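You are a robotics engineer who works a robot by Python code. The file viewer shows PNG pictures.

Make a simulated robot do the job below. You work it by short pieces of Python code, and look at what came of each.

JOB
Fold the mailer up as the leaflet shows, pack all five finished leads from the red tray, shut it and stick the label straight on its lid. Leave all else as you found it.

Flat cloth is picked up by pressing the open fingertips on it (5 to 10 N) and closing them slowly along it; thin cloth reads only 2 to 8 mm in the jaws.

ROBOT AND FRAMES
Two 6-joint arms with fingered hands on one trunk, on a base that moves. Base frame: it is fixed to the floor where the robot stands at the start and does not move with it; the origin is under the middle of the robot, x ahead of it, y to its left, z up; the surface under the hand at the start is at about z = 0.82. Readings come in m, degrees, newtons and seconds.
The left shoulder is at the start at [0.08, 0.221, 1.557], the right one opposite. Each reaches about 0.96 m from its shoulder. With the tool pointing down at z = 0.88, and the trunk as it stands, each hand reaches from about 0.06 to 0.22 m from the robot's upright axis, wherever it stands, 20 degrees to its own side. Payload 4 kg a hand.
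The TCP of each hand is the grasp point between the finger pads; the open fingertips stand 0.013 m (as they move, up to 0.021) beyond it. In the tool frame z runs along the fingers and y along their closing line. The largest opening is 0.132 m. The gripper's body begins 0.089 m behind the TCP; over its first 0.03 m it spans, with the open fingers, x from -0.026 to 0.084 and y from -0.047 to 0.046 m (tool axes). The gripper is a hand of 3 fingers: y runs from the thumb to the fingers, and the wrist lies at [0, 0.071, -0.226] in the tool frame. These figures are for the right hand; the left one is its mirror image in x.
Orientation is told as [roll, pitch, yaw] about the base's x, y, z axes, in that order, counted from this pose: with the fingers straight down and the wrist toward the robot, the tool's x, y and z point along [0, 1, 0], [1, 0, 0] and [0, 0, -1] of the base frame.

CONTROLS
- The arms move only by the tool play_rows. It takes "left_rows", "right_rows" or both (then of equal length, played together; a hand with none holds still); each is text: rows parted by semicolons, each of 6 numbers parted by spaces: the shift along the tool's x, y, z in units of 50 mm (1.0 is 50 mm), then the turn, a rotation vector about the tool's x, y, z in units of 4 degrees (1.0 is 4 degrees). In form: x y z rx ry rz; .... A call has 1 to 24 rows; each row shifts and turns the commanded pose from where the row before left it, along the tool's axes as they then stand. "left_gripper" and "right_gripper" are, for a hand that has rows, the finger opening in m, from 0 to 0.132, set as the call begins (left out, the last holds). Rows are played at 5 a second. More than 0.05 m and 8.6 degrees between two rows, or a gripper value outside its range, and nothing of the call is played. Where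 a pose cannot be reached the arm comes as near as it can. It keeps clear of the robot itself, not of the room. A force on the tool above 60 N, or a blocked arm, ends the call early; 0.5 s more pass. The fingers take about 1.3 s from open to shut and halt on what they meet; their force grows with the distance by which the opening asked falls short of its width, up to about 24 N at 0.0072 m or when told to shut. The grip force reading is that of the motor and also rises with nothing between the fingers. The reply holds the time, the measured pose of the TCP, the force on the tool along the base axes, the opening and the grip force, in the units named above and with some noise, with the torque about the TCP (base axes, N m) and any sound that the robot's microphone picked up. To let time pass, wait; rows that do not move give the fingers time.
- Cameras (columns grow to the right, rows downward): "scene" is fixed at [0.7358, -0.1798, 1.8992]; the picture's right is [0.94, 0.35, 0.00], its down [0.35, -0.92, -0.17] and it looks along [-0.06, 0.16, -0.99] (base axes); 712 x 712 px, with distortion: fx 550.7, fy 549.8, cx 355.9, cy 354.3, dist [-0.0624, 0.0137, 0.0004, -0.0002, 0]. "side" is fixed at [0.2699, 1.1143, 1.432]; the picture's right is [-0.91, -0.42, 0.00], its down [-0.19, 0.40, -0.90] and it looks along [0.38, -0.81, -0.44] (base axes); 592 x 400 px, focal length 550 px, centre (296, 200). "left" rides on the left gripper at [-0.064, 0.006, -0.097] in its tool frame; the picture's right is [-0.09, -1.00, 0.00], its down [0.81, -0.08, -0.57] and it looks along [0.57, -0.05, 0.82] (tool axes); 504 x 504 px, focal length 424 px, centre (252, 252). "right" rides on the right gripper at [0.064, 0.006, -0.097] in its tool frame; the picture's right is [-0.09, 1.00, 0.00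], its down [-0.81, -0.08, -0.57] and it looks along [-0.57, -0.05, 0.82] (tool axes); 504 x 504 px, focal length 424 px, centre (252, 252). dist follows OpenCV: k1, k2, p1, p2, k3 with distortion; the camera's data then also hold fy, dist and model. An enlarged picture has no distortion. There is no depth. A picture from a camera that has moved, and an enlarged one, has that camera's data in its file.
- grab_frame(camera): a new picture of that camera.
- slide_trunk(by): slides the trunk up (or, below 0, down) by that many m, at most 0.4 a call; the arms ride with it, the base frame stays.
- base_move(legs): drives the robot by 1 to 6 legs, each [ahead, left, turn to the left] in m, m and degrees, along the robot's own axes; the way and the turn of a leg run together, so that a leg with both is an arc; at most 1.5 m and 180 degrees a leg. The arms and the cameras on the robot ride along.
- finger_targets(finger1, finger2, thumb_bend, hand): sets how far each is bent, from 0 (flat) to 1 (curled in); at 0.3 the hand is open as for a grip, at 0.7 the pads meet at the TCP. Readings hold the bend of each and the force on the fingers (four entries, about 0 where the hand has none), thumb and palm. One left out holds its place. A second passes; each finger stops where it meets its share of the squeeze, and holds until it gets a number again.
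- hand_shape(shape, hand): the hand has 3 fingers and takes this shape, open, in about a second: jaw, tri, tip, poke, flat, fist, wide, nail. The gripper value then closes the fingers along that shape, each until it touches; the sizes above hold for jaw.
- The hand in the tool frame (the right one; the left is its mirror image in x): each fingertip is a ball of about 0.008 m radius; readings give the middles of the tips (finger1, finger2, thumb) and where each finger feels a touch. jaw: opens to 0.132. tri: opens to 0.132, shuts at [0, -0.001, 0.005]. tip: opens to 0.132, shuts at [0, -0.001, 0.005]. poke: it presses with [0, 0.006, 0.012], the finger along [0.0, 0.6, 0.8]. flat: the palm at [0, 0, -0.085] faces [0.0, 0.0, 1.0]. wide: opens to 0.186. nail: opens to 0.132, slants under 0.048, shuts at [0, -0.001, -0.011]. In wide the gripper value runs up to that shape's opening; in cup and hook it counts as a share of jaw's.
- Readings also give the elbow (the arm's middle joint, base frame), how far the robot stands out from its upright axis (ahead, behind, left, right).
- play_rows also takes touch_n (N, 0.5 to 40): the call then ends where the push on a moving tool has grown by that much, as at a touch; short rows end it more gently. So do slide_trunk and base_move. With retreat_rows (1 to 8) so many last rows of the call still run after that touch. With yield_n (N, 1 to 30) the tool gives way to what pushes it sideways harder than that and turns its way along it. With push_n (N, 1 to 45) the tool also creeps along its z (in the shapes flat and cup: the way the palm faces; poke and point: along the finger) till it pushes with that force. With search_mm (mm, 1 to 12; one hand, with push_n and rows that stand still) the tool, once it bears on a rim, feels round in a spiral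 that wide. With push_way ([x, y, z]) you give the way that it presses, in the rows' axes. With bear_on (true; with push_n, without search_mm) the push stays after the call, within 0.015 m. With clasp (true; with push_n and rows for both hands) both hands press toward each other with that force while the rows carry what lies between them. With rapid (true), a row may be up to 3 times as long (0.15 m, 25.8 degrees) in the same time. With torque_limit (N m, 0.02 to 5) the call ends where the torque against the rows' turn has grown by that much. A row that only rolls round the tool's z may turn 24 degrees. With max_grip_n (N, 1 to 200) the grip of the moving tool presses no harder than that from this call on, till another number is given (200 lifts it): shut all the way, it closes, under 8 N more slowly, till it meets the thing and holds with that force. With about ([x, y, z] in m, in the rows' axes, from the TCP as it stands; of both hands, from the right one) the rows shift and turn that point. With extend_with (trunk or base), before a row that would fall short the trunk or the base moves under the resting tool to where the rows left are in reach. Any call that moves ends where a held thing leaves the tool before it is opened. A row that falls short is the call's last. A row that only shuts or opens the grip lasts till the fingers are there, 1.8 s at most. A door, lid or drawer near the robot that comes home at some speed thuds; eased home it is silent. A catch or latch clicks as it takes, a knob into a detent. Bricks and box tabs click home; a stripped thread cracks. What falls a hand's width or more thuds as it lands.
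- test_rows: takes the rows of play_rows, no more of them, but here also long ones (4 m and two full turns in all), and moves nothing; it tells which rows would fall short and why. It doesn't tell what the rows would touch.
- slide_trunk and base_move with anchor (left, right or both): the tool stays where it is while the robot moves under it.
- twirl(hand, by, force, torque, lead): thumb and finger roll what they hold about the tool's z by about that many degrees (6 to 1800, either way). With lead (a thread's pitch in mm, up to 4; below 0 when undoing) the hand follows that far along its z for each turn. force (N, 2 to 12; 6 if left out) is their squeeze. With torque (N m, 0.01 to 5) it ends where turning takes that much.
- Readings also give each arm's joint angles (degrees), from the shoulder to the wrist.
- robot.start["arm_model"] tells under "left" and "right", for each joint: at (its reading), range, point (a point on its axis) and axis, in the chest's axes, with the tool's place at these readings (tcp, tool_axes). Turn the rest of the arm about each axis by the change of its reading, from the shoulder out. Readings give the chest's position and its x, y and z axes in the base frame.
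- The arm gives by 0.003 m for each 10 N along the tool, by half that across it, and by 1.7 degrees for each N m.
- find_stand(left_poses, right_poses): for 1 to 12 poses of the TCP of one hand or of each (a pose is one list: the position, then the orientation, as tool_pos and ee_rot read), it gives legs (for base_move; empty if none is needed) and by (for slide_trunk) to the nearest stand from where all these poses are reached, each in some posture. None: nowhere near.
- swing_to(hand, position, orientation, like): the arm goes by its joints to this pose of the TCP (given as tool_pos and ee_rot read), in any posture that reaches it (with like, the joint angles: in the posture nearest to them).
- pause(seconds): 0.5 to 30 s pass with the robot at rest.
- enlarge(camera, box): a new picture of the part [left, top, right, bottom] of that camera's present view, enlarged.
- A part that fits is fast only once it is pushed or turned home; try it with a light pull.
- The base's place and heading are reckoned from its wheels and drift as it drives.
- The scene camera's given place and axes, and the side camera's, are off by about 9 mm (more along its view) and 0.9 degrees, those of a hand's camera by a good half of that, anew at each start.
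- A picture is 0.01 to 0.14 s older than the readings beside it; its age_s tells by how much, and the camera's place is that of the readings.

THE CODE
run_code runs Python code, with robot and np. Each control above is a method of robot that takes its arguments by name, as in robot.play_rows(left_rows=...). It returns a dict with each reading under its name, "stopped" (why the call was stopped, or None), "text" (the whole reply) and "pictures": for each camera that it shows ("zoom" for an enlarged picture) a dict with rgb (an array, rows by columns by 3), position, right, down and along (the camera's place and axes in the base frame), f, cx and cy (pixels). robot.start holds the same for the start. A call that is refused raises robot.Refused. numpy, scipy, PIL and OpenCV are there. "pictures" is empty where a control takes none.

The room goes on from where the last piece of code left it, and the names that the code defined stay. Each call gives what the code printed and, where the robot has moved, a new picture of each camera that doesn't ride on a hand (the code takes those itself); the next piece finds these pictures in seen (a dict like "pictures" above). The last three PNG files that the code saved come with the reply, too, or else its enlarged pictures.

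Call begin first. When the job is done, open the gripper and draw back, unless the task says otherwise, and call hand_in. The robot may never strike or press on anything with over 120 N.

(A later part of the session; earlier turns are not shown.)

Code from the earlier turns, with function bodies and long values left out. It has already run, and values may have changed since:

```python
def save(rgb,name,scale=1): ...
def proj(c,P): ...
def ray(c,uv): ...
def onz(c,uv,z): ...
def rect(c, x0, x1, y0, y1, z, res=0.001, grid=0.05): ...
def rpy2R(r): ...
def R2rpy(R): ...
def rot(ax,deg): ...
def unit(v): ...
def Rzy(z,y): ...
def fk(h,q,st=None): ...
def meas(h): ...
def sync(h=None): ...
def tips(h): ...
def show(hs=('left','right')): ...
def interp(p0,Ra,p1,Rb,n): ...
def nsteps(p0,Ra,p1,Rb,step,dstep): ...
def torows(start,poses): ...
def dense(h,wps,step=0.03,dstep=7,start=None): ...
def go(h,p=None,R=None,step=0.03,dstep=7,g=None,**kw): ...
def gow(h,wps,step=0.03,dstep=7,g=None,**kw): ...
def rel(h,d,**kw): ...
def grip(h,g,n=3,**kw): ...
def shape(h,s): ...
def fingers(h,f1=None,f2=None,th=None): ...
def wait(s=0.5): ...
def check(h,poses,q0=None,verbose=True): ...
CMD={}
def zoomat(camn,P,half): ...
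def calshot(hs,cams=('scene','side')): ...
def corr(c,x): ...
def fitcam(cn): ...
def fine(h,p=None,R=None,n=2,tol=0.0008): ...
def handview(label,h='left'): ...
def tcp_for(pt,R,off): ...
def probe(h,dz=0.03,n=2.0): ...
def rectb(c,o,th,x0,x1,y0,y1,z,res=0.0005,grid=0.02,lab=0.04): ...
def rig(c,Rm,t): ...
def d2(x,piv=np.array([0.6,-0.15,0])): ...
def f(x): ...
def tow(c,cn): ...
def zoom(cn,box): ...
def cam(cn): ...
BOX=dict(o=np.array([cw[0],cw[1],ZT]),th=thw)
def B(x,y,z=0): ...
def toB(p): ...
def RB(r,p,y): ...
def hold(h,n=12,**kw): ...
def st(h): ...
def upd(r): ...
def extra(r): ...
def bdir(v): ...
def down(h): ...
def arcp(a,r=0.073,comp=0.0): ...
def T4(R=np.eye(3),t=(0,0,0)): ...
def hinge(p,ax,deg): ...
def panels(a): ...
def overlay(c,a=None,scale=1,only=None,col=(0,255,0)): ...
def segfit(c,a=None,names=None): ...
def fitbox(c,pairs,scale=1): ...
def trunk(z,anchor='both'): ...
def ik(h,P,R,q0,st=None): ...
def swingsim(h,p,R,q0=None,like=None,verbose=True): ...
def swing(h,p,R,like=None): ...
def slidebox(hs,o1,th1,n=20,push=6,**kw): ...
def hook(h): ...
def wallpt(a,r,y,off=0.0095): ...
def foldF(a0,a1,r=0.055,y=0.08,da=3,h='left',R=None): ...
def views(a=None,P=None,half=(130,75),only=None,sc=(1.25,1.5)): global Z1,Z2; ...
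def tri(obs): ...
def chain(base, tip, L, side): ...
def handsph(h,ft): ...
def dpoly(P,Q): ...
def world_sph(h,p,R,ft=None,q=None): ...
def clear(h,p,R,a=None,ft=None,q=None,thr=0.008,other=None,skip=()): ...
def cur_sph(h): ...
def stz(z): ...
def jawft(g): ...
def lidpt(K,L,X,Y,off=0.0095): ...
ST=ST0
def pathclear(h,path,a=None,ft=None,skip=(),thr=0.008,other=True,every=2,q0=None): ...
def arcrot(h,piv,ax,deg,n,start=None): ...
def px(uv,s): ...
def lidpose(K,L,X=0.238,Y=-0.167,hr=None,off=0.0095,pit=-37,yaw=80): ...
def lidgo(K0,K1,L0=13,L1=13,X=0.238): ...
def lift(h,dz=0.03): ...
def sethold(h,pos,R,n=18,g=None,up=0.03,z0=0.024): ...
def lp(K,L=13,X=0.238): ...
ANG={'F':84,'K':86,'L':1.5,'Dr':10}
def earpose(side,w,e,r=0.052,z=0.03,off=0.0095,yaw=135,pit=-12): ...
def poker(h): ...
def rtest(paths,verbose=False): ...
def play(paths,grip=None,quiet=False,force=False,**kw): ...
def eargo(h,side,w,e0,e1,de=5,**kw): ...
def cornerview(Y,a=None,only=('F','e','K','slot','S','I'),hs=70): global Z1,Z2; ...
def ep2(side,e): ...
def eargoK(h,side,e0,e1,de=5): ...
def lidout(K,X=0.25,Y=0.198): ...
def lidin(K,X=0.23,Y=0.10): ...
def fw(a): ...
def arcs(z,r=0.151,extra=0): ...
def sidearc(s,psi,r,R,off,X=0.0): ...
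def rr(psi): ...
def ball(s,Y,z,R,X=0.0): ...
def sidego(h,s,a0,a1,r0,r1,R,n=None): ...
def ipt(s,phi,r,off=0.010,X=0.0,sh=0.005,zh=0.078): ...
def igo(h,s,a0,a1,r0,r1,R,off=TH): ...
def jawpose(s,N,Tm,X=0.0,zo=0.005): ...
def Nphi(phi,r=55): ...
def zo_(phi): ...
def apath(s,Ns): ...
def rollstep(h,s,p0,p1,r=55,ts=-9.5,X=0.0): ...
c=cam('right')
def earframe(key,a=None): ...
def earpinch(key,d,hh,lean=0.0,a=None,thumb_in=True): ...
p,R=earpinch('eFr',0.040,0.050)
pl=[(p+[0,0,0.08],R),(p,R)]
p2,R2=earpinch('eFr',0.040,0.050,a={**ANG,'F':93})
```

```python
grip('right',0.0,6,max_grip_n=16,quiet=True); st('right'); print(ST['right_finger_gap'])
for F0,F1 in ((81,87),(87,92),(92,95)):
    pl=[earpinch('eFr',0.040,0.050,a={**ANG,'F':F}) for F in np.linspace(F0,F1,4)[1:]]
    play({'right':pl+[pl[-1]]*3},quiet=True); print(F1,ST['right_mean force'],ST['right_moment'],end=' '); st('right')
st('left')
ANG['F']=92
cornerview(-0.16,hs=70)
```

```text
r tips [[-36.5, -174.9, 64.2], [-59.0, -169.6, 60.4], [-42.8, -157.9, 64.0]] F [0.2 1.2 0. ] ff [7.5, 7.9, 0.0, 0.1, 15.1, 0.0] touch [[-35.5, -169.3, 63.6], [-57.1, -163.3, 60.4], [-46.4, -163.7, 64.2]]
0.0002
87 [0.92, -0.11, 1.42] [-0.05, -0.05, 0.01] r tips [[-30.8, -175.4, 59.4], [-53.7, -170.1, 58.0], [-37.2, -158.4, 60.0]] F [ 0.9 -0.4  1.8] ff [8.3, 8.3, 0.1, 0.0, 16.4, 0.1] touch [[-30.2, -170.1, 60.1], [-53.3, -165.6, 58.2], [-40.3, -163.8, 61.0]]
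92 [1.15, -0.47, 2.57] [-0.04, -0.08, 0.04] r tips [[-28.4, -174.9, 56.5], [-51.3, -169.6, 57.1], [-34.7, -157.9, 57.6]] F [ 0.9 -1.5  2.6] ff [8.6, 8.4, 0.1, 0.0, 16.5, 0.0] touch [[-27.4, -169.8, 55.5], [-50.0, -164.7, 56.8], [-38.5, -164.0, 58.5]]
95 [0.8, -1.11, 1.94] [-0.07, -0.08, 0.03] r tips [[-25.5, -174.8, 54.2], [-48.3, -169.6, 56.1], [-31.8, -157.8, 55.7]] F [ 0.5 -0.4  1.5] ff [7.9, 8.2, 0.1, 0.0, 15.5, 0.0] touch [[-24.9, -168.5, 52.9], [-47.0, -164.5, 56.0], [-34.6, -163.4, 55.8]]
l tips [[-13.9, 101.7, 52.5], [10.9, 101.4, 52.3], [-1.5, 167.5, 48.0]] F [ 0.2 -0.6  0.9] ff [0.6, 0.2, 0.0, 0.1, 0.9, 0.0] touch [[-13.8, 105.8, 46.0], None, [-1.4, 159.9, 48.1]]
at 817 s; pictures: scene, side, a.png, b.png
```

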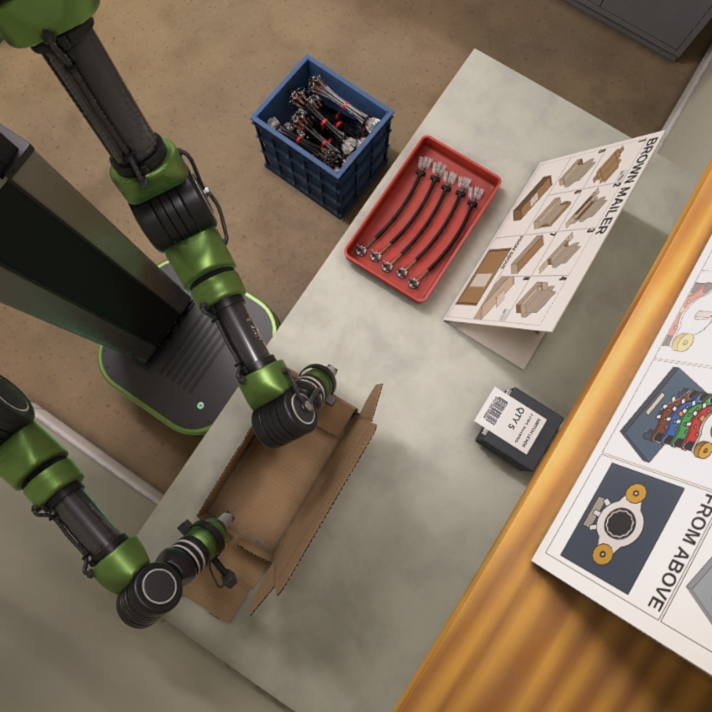

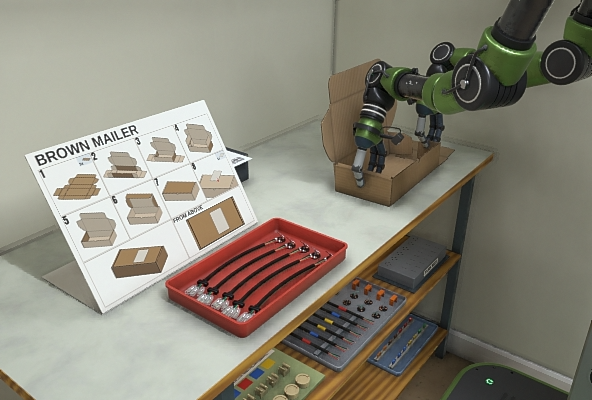

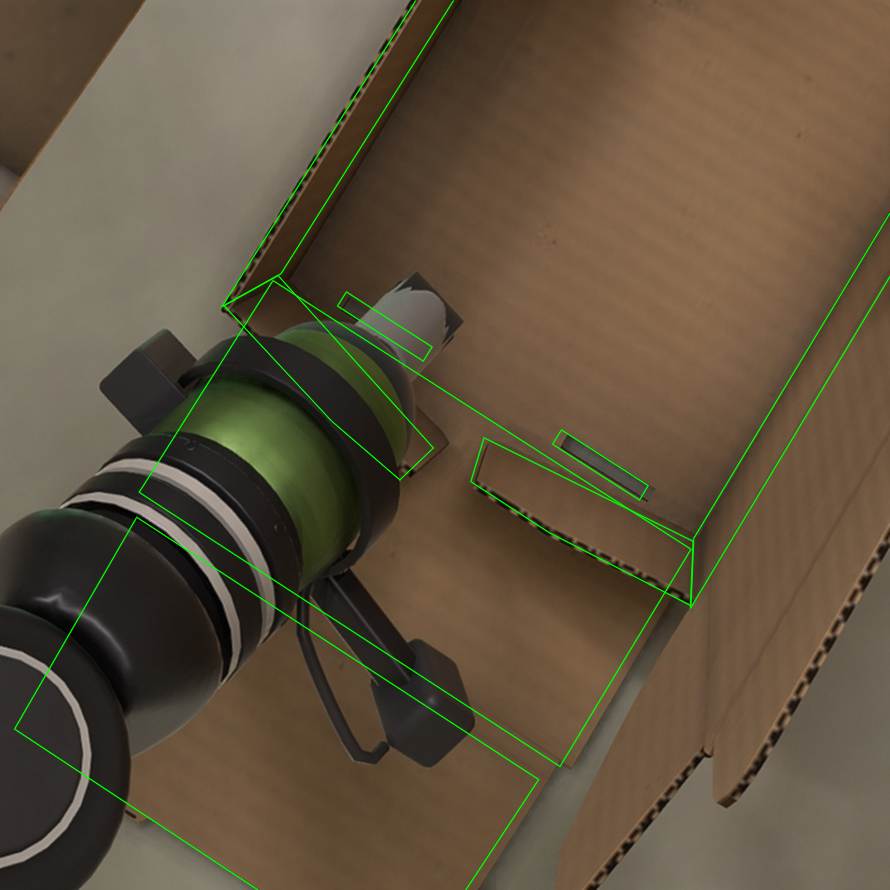

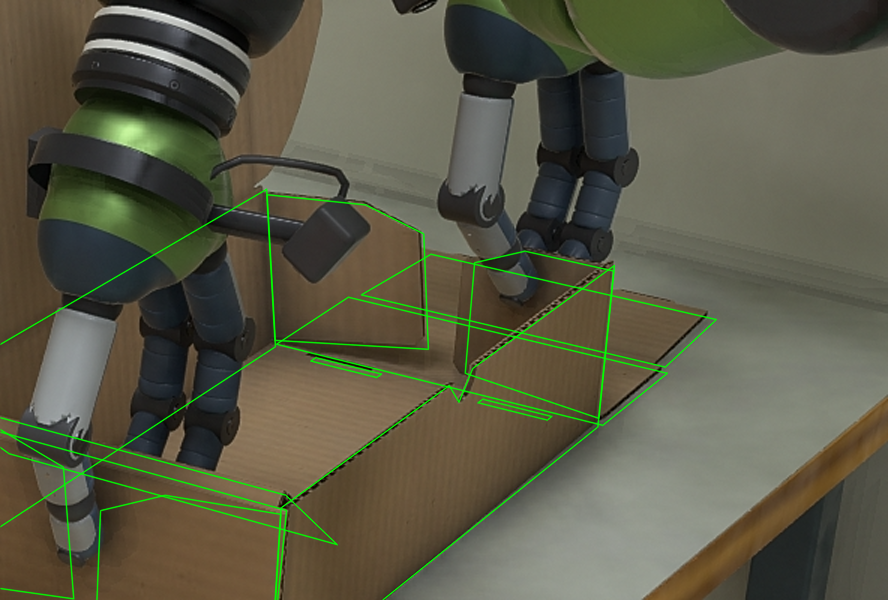

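```python
BOX['o']=B(0.0008,0.0005,0); BOX['th']+=0.2; ANG['F']=91
for a,b in ((124,136),(136,143)):
    rollstep('left',1,a,b)
ANG['Il']=140
cornerview(0.14,hs=70)
```

```text
136 44.1 0.0373 [0.27, 1.02, 2.59]  l tips [[-13.6, 109.2, 40.7], [11.3, 108.8, 40.2], [-0.7, 161.4, 40.7]] F [0.6 0.2 1.9] ff [0.5, 0.5, 0.0, 0.1, 0.5, 0.0] touch [[-13.6, 115.6, 36.5], [9.9, 114.4, 37.3], [-1.6, 152.4, 40.3]]
143 39.7 0.0394 [0.59, -0.31, 1.47]  l tips [[-14.2, 109.4, 39.5], [10.1, 110.5, 38.1], [-2.0, 165.6, 38.2]] F [0.2 0.2 1.3] ff [0.7, 0.5, 0.0, 0.1, 0.0, 0.0] touch [[-13.2, 116.7, 34.1], [10.1, 116.0, 33.4], None]
at 820 s; pictures: scene, side, a.png, b.png
```

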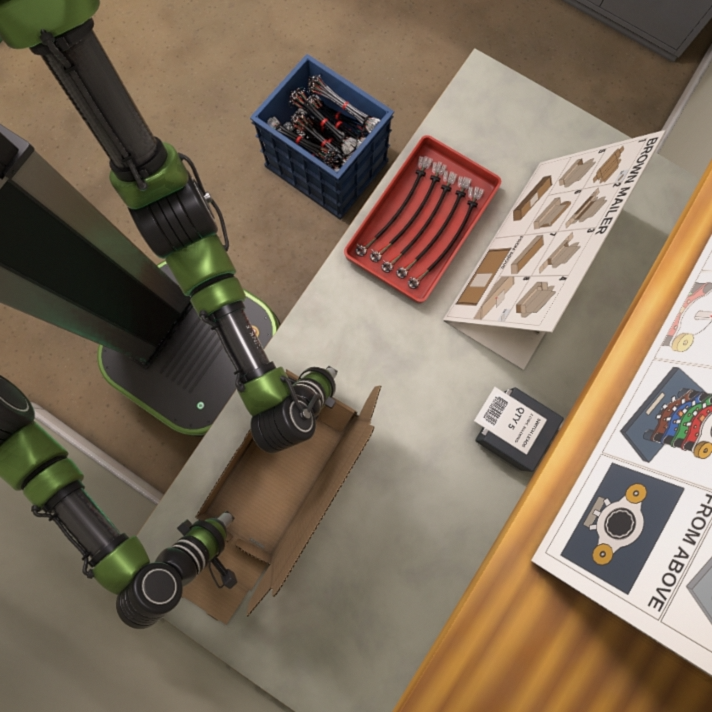

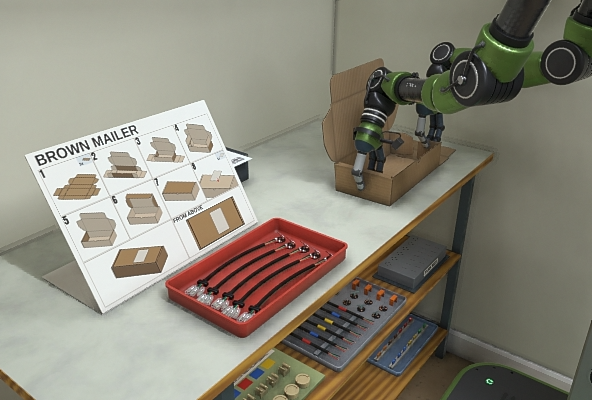

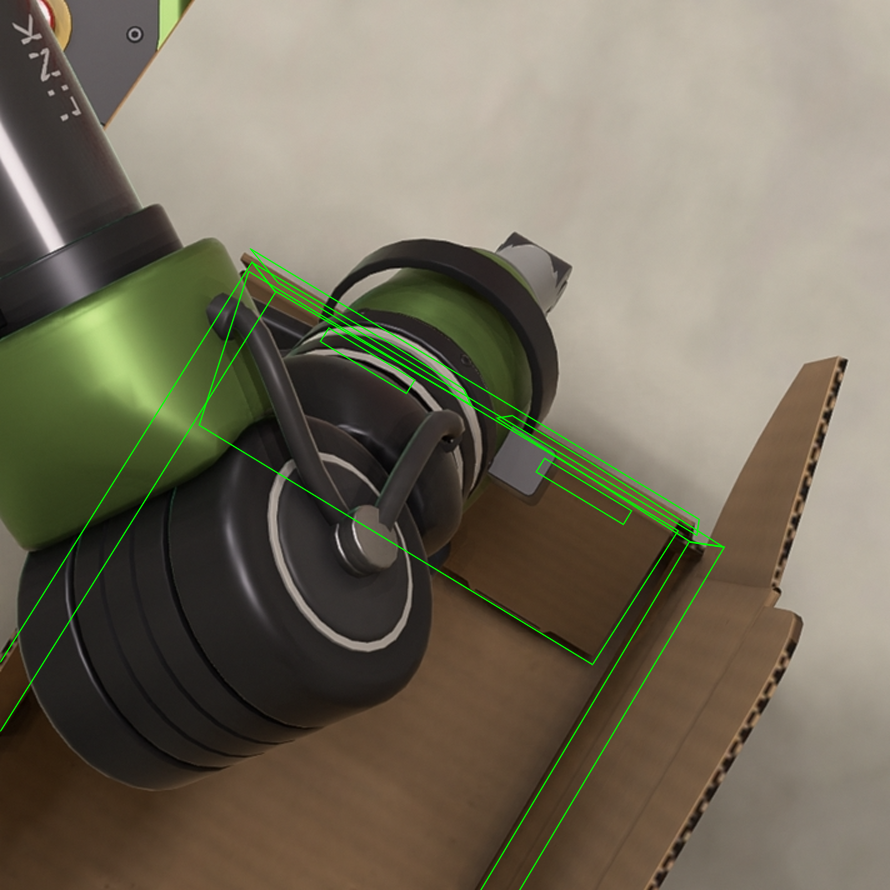

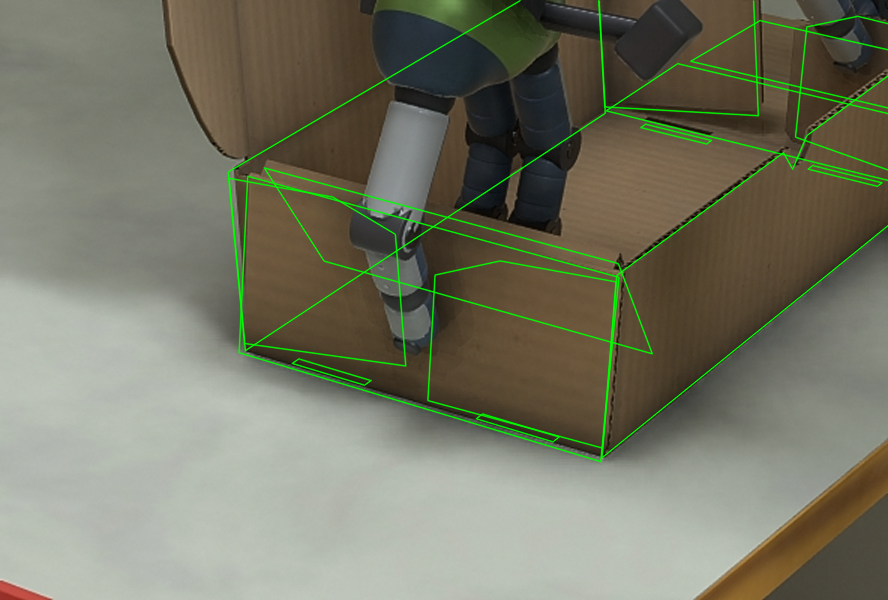

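```python
BOX['o']=B(0,-0.0015,0)
for a,b in ((143,152),(152,160),(160,167)):
    rollstep('left',1,a,b)
    if abs(ST['left_mean force'][2])>9: break
ANG['Il']=b; ANG['K']=87
cornerview(0.14,hs=70)
save(cam('left')['rgb'],'c.png',1.5)
```

```text
152 33.2 0.0318 [-0.27, 1.96, 3.34]  l tips [[-11.8, 115.3, 29.8], [11.8, 116.1, 30.3], [0.2, 164.2, 31.6]] F [-0.4  1.3  2.4] ff [0.3, 0.9, 0.0, 0.1, 1.6, 0.0] touch [None, [11.7, 122.4, 27.6], [0.8, 155.8, 31.8]]
160 26.7 0.0288 [-0.15, 1.81, 3.04]  l tips [[-13.0, 123.6, 27.8], [11.2, 122.4, 28.7], [-1.2, 164.1, 29.2]] F [0.5 0.1 1.9] ff [0.4, 0.9, 0.0, 0.0, 0.9, 0.1] touch [[-13.7, 129.4, 25.1], [10.5, 130.1, 24.5], [-1.0, 155.6, 28.6]]
167 20.6 0.0213 [-0.09, 1.87, 1.44]  l tips [[-12.7, 128.5, 25.2], [12.2, 129.3, 25.6], [-1.2, 161.8, 26.1]] F [0.1 0.1 1.7] ff [0.2, 1.0, 0.1, 0.1, 0.9, 0.0] touch [None, [10.4, 136.0, 24.7], [-1.1, 154.3, 26.5]]
at 825 s; pictures: scene, side, a.png, b.png, c.png
```

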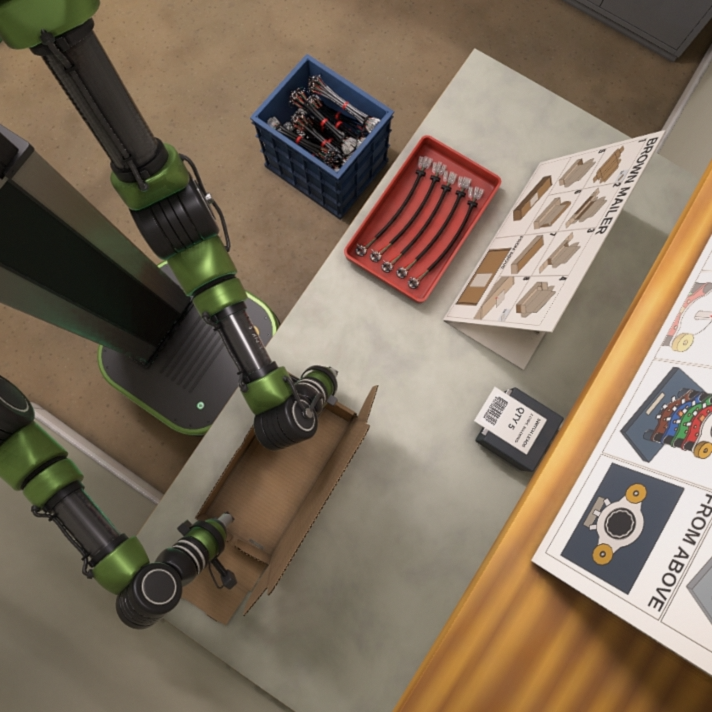

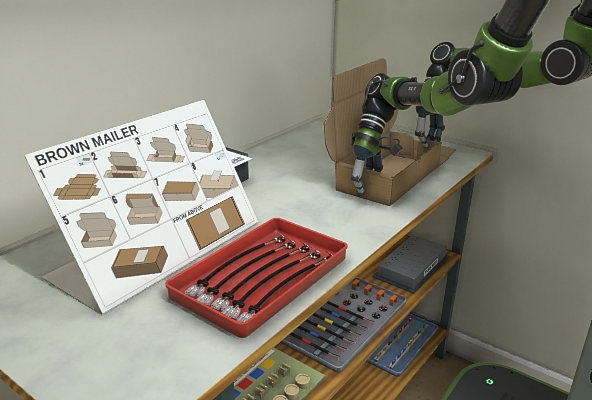

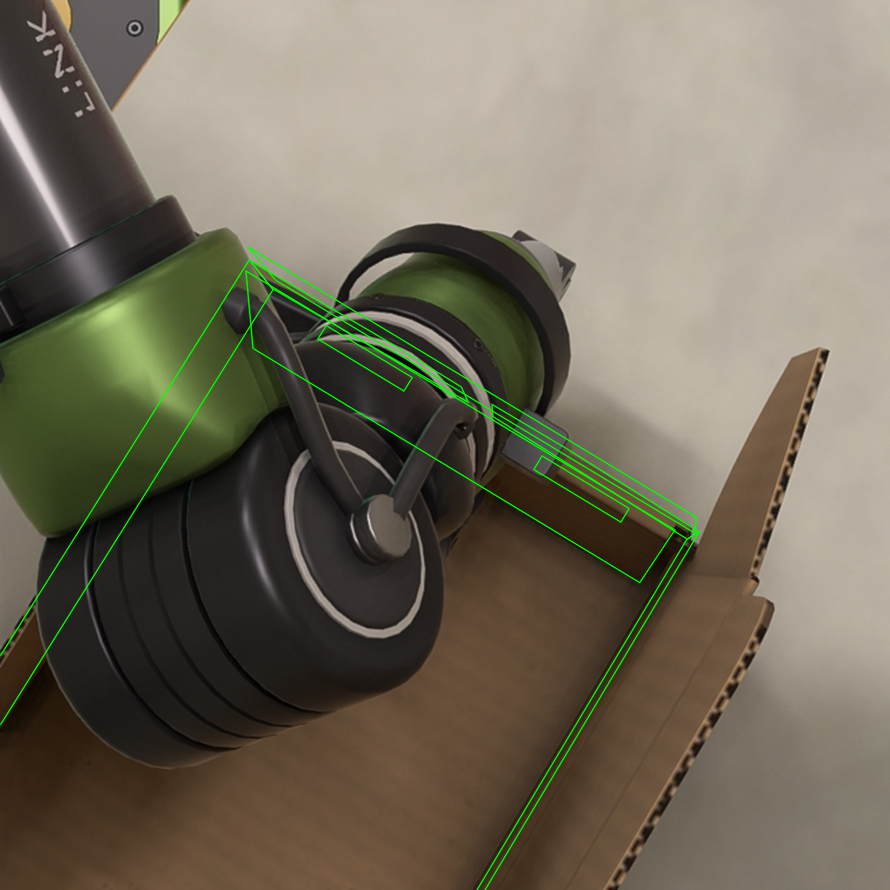

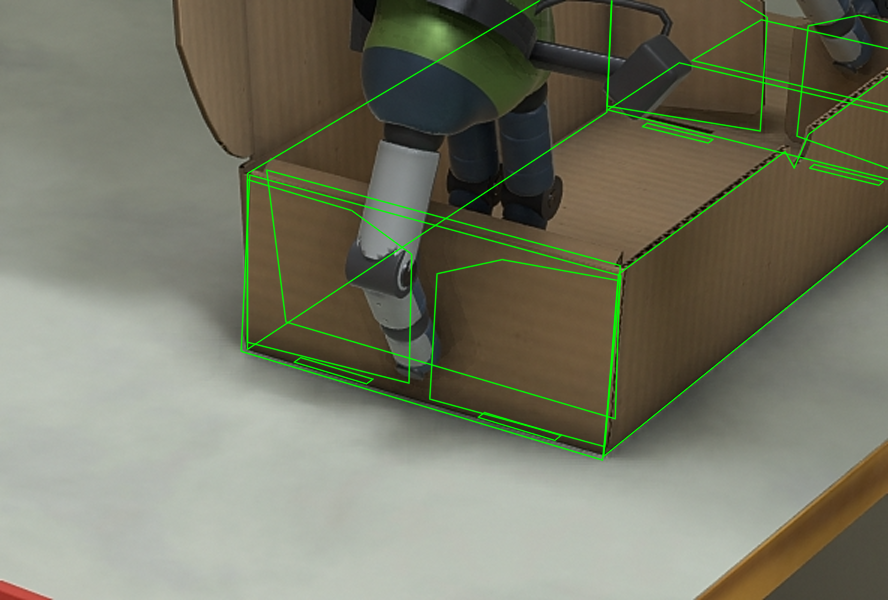

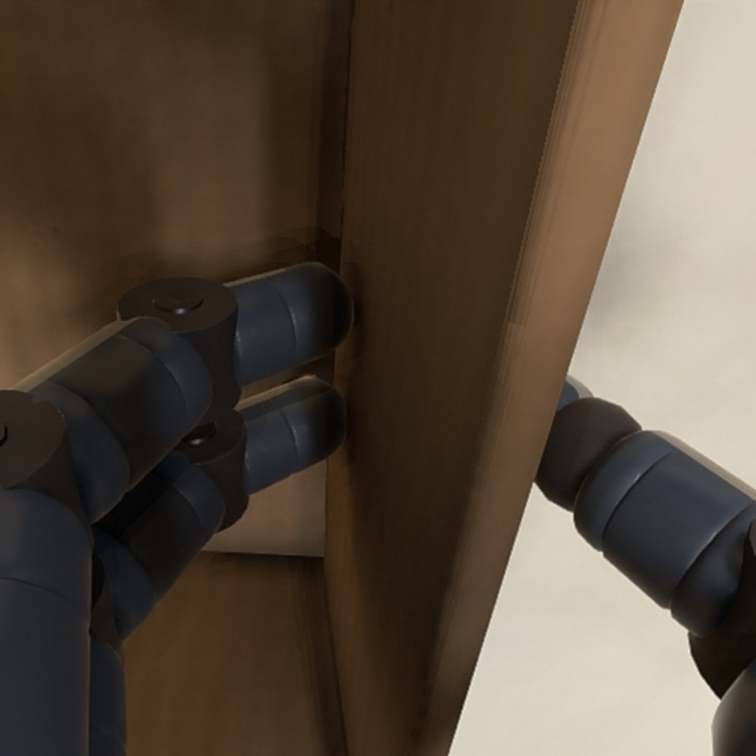

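```python
BOX['o']=B(0,-0.003,0)
for a,b in ((167,173),(173,179)):
    rollstep('left',1,a,b)
r=grip('left',0.0,6,max_grip_n=20); print(extra(r), ST['left_finger_gap']); st('left')
ANG['Il']=180; ANG['K']=89
cornerview(0.14,hs=70)
save(cam('left')['rgb'],'c.png',1.5)
```

```text
173 15.1 0.0145 [-0.11, 1.9, 2.69]  l tips [[-13.9, 133.5, 22.9], [9.4, 133.1, 22.8], [-2.6, 164.9, 24.9]] F [0.  0.4 1.7] ff [0.2, 0.7, 0.1, 0.1, 1.3, 0.0] touch [[-14.4, 140.0, 21.8], [9.4, 140.2, 21.9], [-1.2, 156.7, 24.8]]
179 9.5 0.0107 [0.59, 2.36, -0.25]  l tips [[-13.4, 141.8, 21.4], [10.9, 142.8, 22.0], [-1.0, 162.8, 23.9]] F [1.1 2.4 0.2] ff [3.0, 3.1, 0.0, 0.1, 8.5, 0.0] touch [[-12.9, 147.7, 22.0], [11.0, 147.9, 21.7], [-1.0, 157.4, 22.4]]
 0.0107
l tips [[-14.1, 143.7, 21.5], [10.3, 143.9, 21.6], [-1.8, 164.5, 22.8]] F [ 1.2  2.5 -0.6] ff [6.6, 7.4, 0.0, 0.0, 16.4, 0.1] touch [[-13.9, 148.9, 21.7], [10.1, 149.0, 20.9], [-1.7, 158.4, 23.7]]
at 829 s; pictures: scene, side, a.png, b.png, c.png
```

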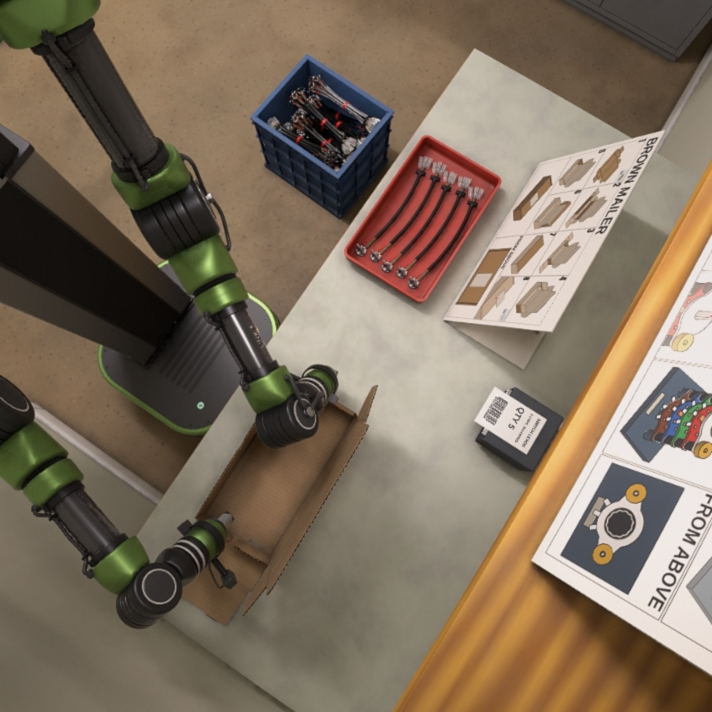

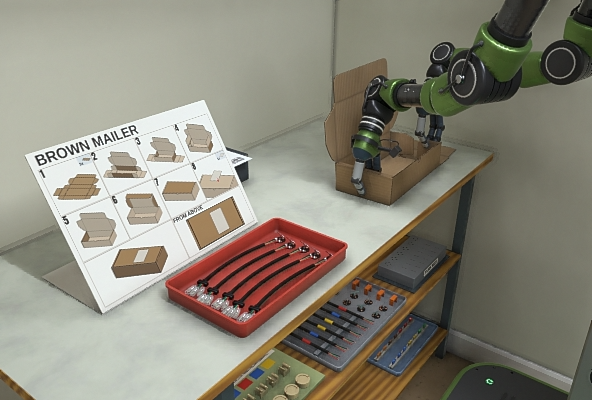

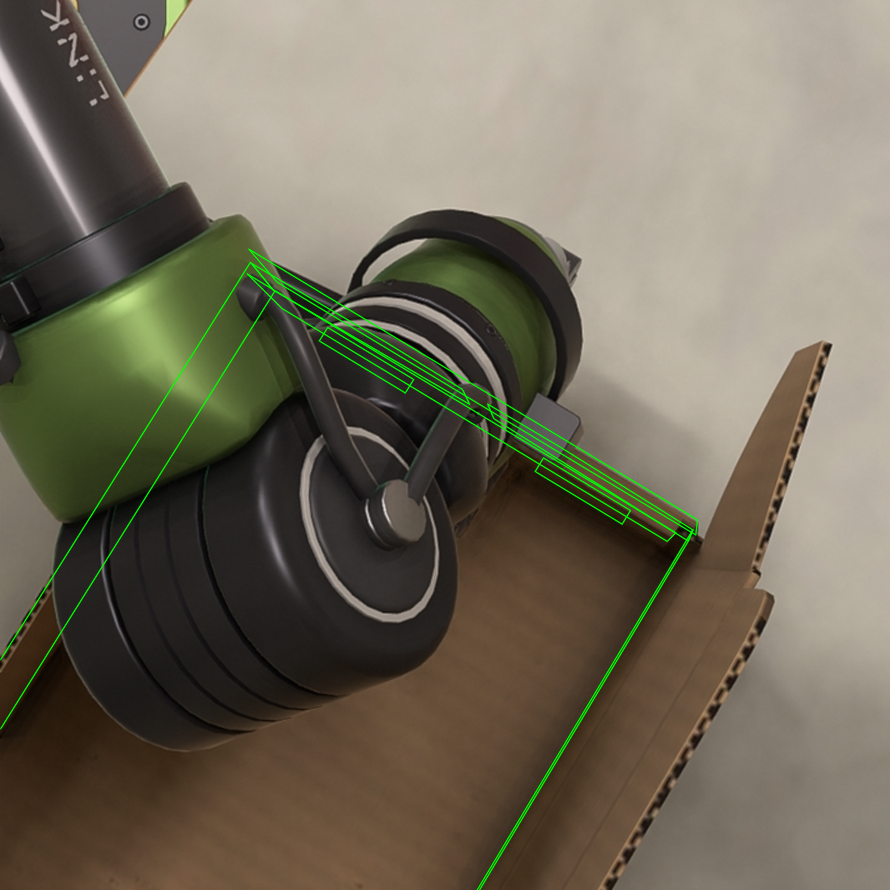

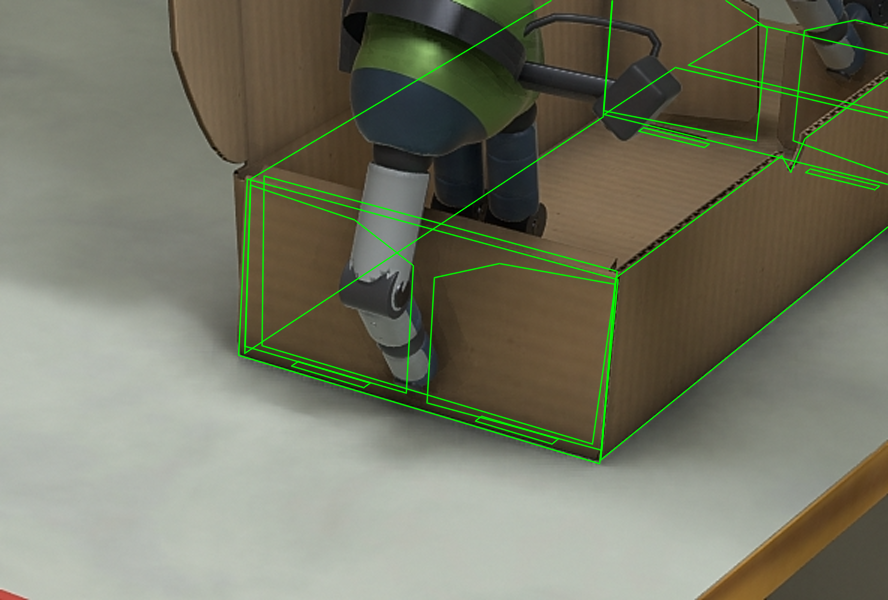

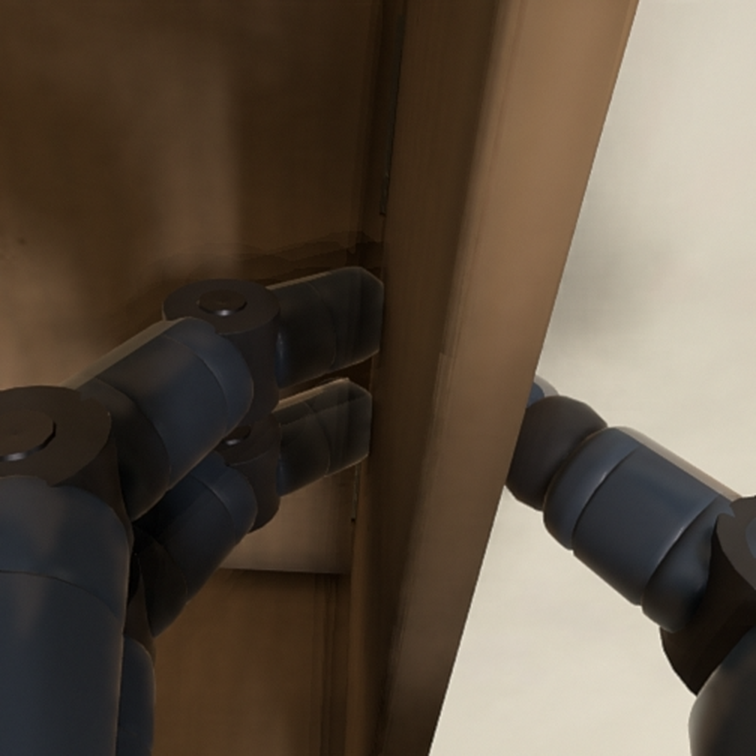

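```python
print(r['text']); print([k for k in ST if 'sound' in k or 'hear' in k or 'click' in k or 'micro' in k])
r=grip('left',0.016,5,quiet=True); print(extra(r)); st('left')
r=grip('left',0.028,5,quiet=True); print(extra(r)); st('left')
cornerview(0.14,hs=70)
save(cam('left')['rgb'],'c.png',1.5)
```

```text
t: 829.4
left_tool_pos: [0.6444, -0.0994, 0.8454]
left_ee_rot: [0.0, 0.3, -100.3]
left_ft_force: [1.6, 2.3, -0.6]
left_mean force: [1.3, 2.44, -0.02]
left_moment: [0.0, -0.01, 0.01]
left_finger_gap: 0.0107
left_gripper_force: 20.0
left_shape: jaw
left_bend: [0.69, 0.69, 0.68]
left_finger forces: [6.6, 7.4, 0.0, 0.0, 16.4, 0.1]
left_fingertips: [[-0.0122, 0.0106, 0.0038], [0.0122, 0.0104, 0.0037], [0.0001, -0.0103, 0.0027]]
left_touch: [[-0.012, 0.0054, 0.0037], [0.012, 0.0053, 0.0045], [0.0002, -0.0042, 0.0017]]
left_joint angles: [-28.7, 18.4, 0.0, 57.8, -34.2, -98.0, -57.3]
left_elbow: [0.3832, 0.0421, 1.1909]
right_tool_pos: [0.5546, -0.404, 0.8804]
right_ee_rot: [-4.7, -1.1, -115.4]
right_ft_force: [-0.6, -2.5, 2.6]
right_mean force: [-0.97, -2.76, 2.64]
right_moment: [-0.05, -0.04, 0.1]
right_finger_gap: 0.0002
right_gripper_force: 15.5
right_shape: jaw
right_bend: [0.71, 0.69, 0.7]
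right_finger forces: [5.3, 12.2, 0.0, 0.1, 14.6, 0.0]
right_fingertips: [[0.0125, 0.0057, 0.0044], [-0.0123, 0.0091, 0.0049], [-0.0001, -0.0072, 0.0035]]
right_touch: [[0.0108, 0.0004, 0.0046], [-0.0118, 0.0035, 0.0048], [0.0005, -0.0014, 0.0043]]
right_joint angles: [14.0, 5.2, 0.0, 81.8, 38.7, -91.9, 90.3]
right_elbow: [0.2382, -0.3187, 1.1658]
left joints allow a turn about the tool's z of: [100.0, -240.0]
trunk travel left (down, up): [-0.786, 0.054]
robot x, y, heading: [0.1459, -0.0508, -12.5]
stands out: [0.575, 0.29, 0.317, 0.383]
chest position: [0.1464, -0.0542, 1.5331]
chest axes: [[0.9763, -0.2163, -0.0021], [0.2163, 0.9763, 0.0006], [0.0019, -0.0011, 1.0]]
[]
l tips [[-14.2, 142.0, 23.4], [10.8, 141.0, 23.6], [-0.7, 166.8, 24.9]] F [ 0.7  1.4 -0.6] ff [0.7, 0.9, 0.0, 0.1, 3.1, 0.0] touch [[-13.8, 148.6, 23.3], [9.1, 149.0, 23.2], [-1.7, 160.3, 24.8]]

l tips [[-14.1, 131.1, 22.0], [10.0, 130.8, 21.0], [-1.2, 178.6, 23.1]] F [-0.1 -0.9  0.3] ff [0.5, 0.6, 0.0, 0.0, 0.0, 0.0] touch [[-13.9, 138.4, 20.3], [9.4, 137.9, 18.8], None]
at 834 s; pictures: scene, side, a.png, b.png, c.png
```

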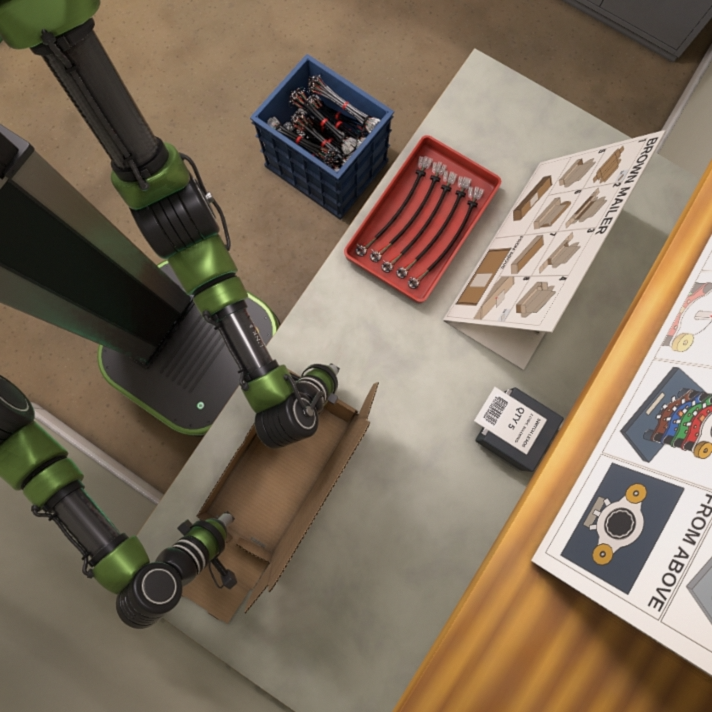

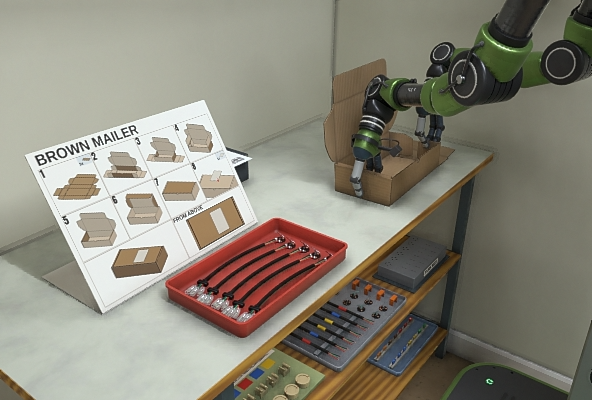

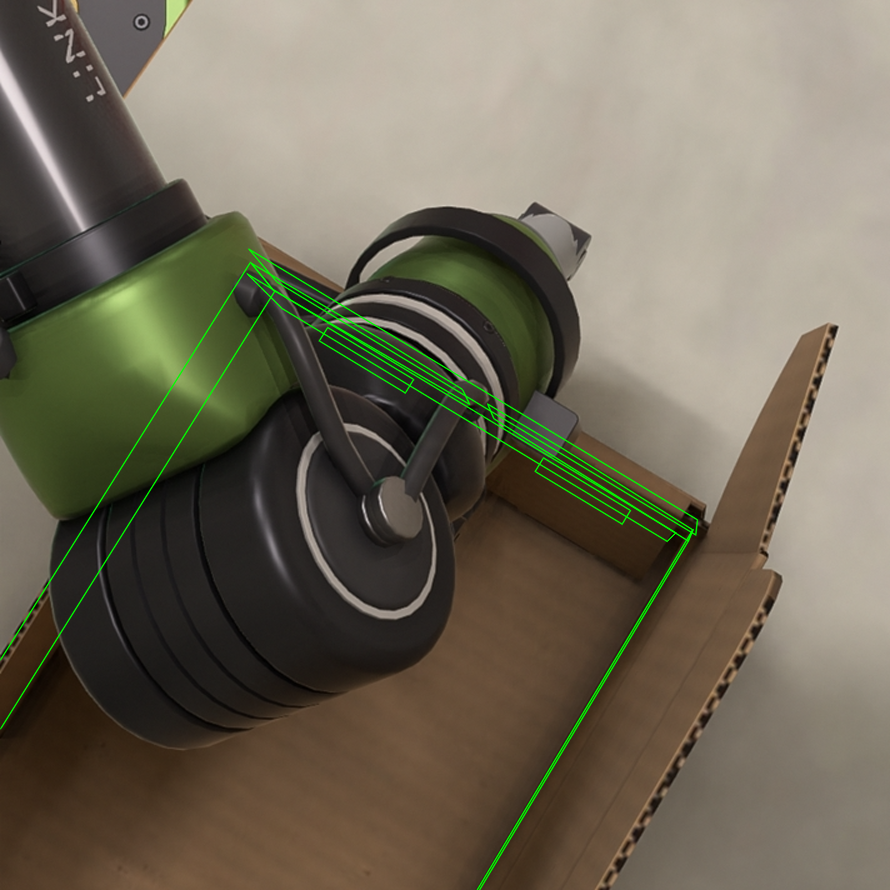

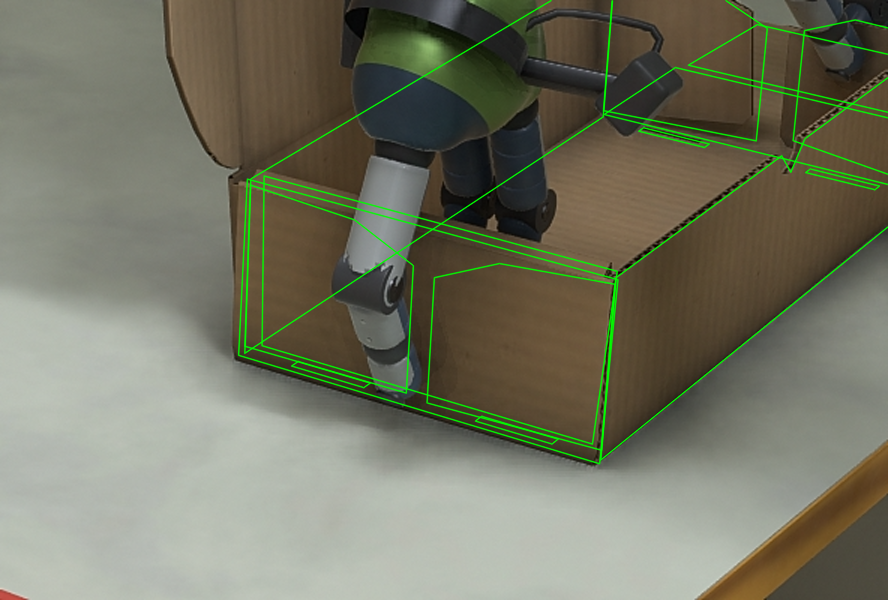

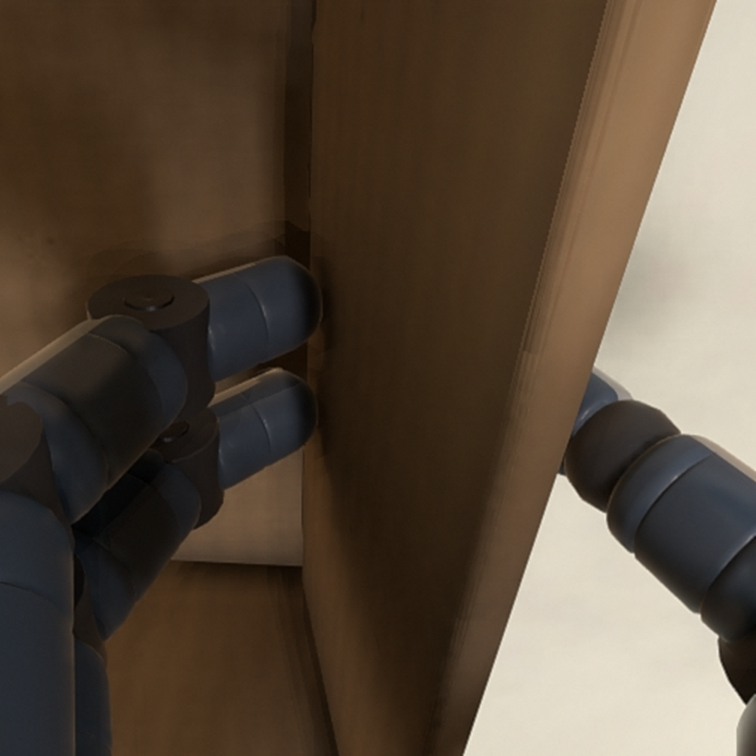

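```python
BOX['o']=B(0,0.002,0)
p,R,g,t=jawpose(1,[16,27],[-9.5,27]); go('left',p,R,step=0.003,quiet=True)
r=grip('left',0.0,8,max_grip_n=20); print(extra(r), ST['left_finger_gap']); st('left')
for n in (10,20):
    r=play({'left':[CMD['left']]*8},push_n=n,quiet=True); print(n,extra(r), ST['left_finger_gap'],ST['left_mean force']); st('left'); sync('left')
cornerview(0.14,hs=70)
save(cam('left')['rgb'],'c.png',1.5)
```

```text
0.0136
l tips [[-13.6, 141.8, 28.1], [9.7, 142.1, 26.3], [-1.7, 163.3, 29.6]] F [0.9 3.2 0.1] ff [5.9, 5.9, 0.0, 0.0, 15.0, 0.0] touch [[-13.4, 147.5, 27.7], [10.2, 147.3, 26.7], [-1.4, 156.7, 28.0]]
10  0.0137 [-1.52, 4.07, 7.8]
l tips [[-12.2, 141.7, 24.4], [11.8, 142.2, 23.5], [-0.2, 163.2, 26.0]] F [-3.   4.6 10.4] ff [6.6, 6.6, 0.0, 0.0, 18.0, 0.0] touch [[-12.1, 148.0, 24.1], [11.2, 147.6, 24.4], [0.1, 157.0, 26.5]]
20  0.0153 [-4.65, 5.66, 18.0]
l tips [[-13.0, 140.9, 22.8], [11.0, 141.4, 21.9], [-1.0, 162.4, 24.4]] F [-4.7  5.8 19.9] ff [8.3, 8.6, 0.1, 0.0, 23.2, 0.0] touch [[-12.7, 147.4, 22.2], [10.6, 147.4, 22.6], [-0.3, 157.0, 24.6]]
at 841 s; pictures: scene, side, a.png, b.png, c.png
```

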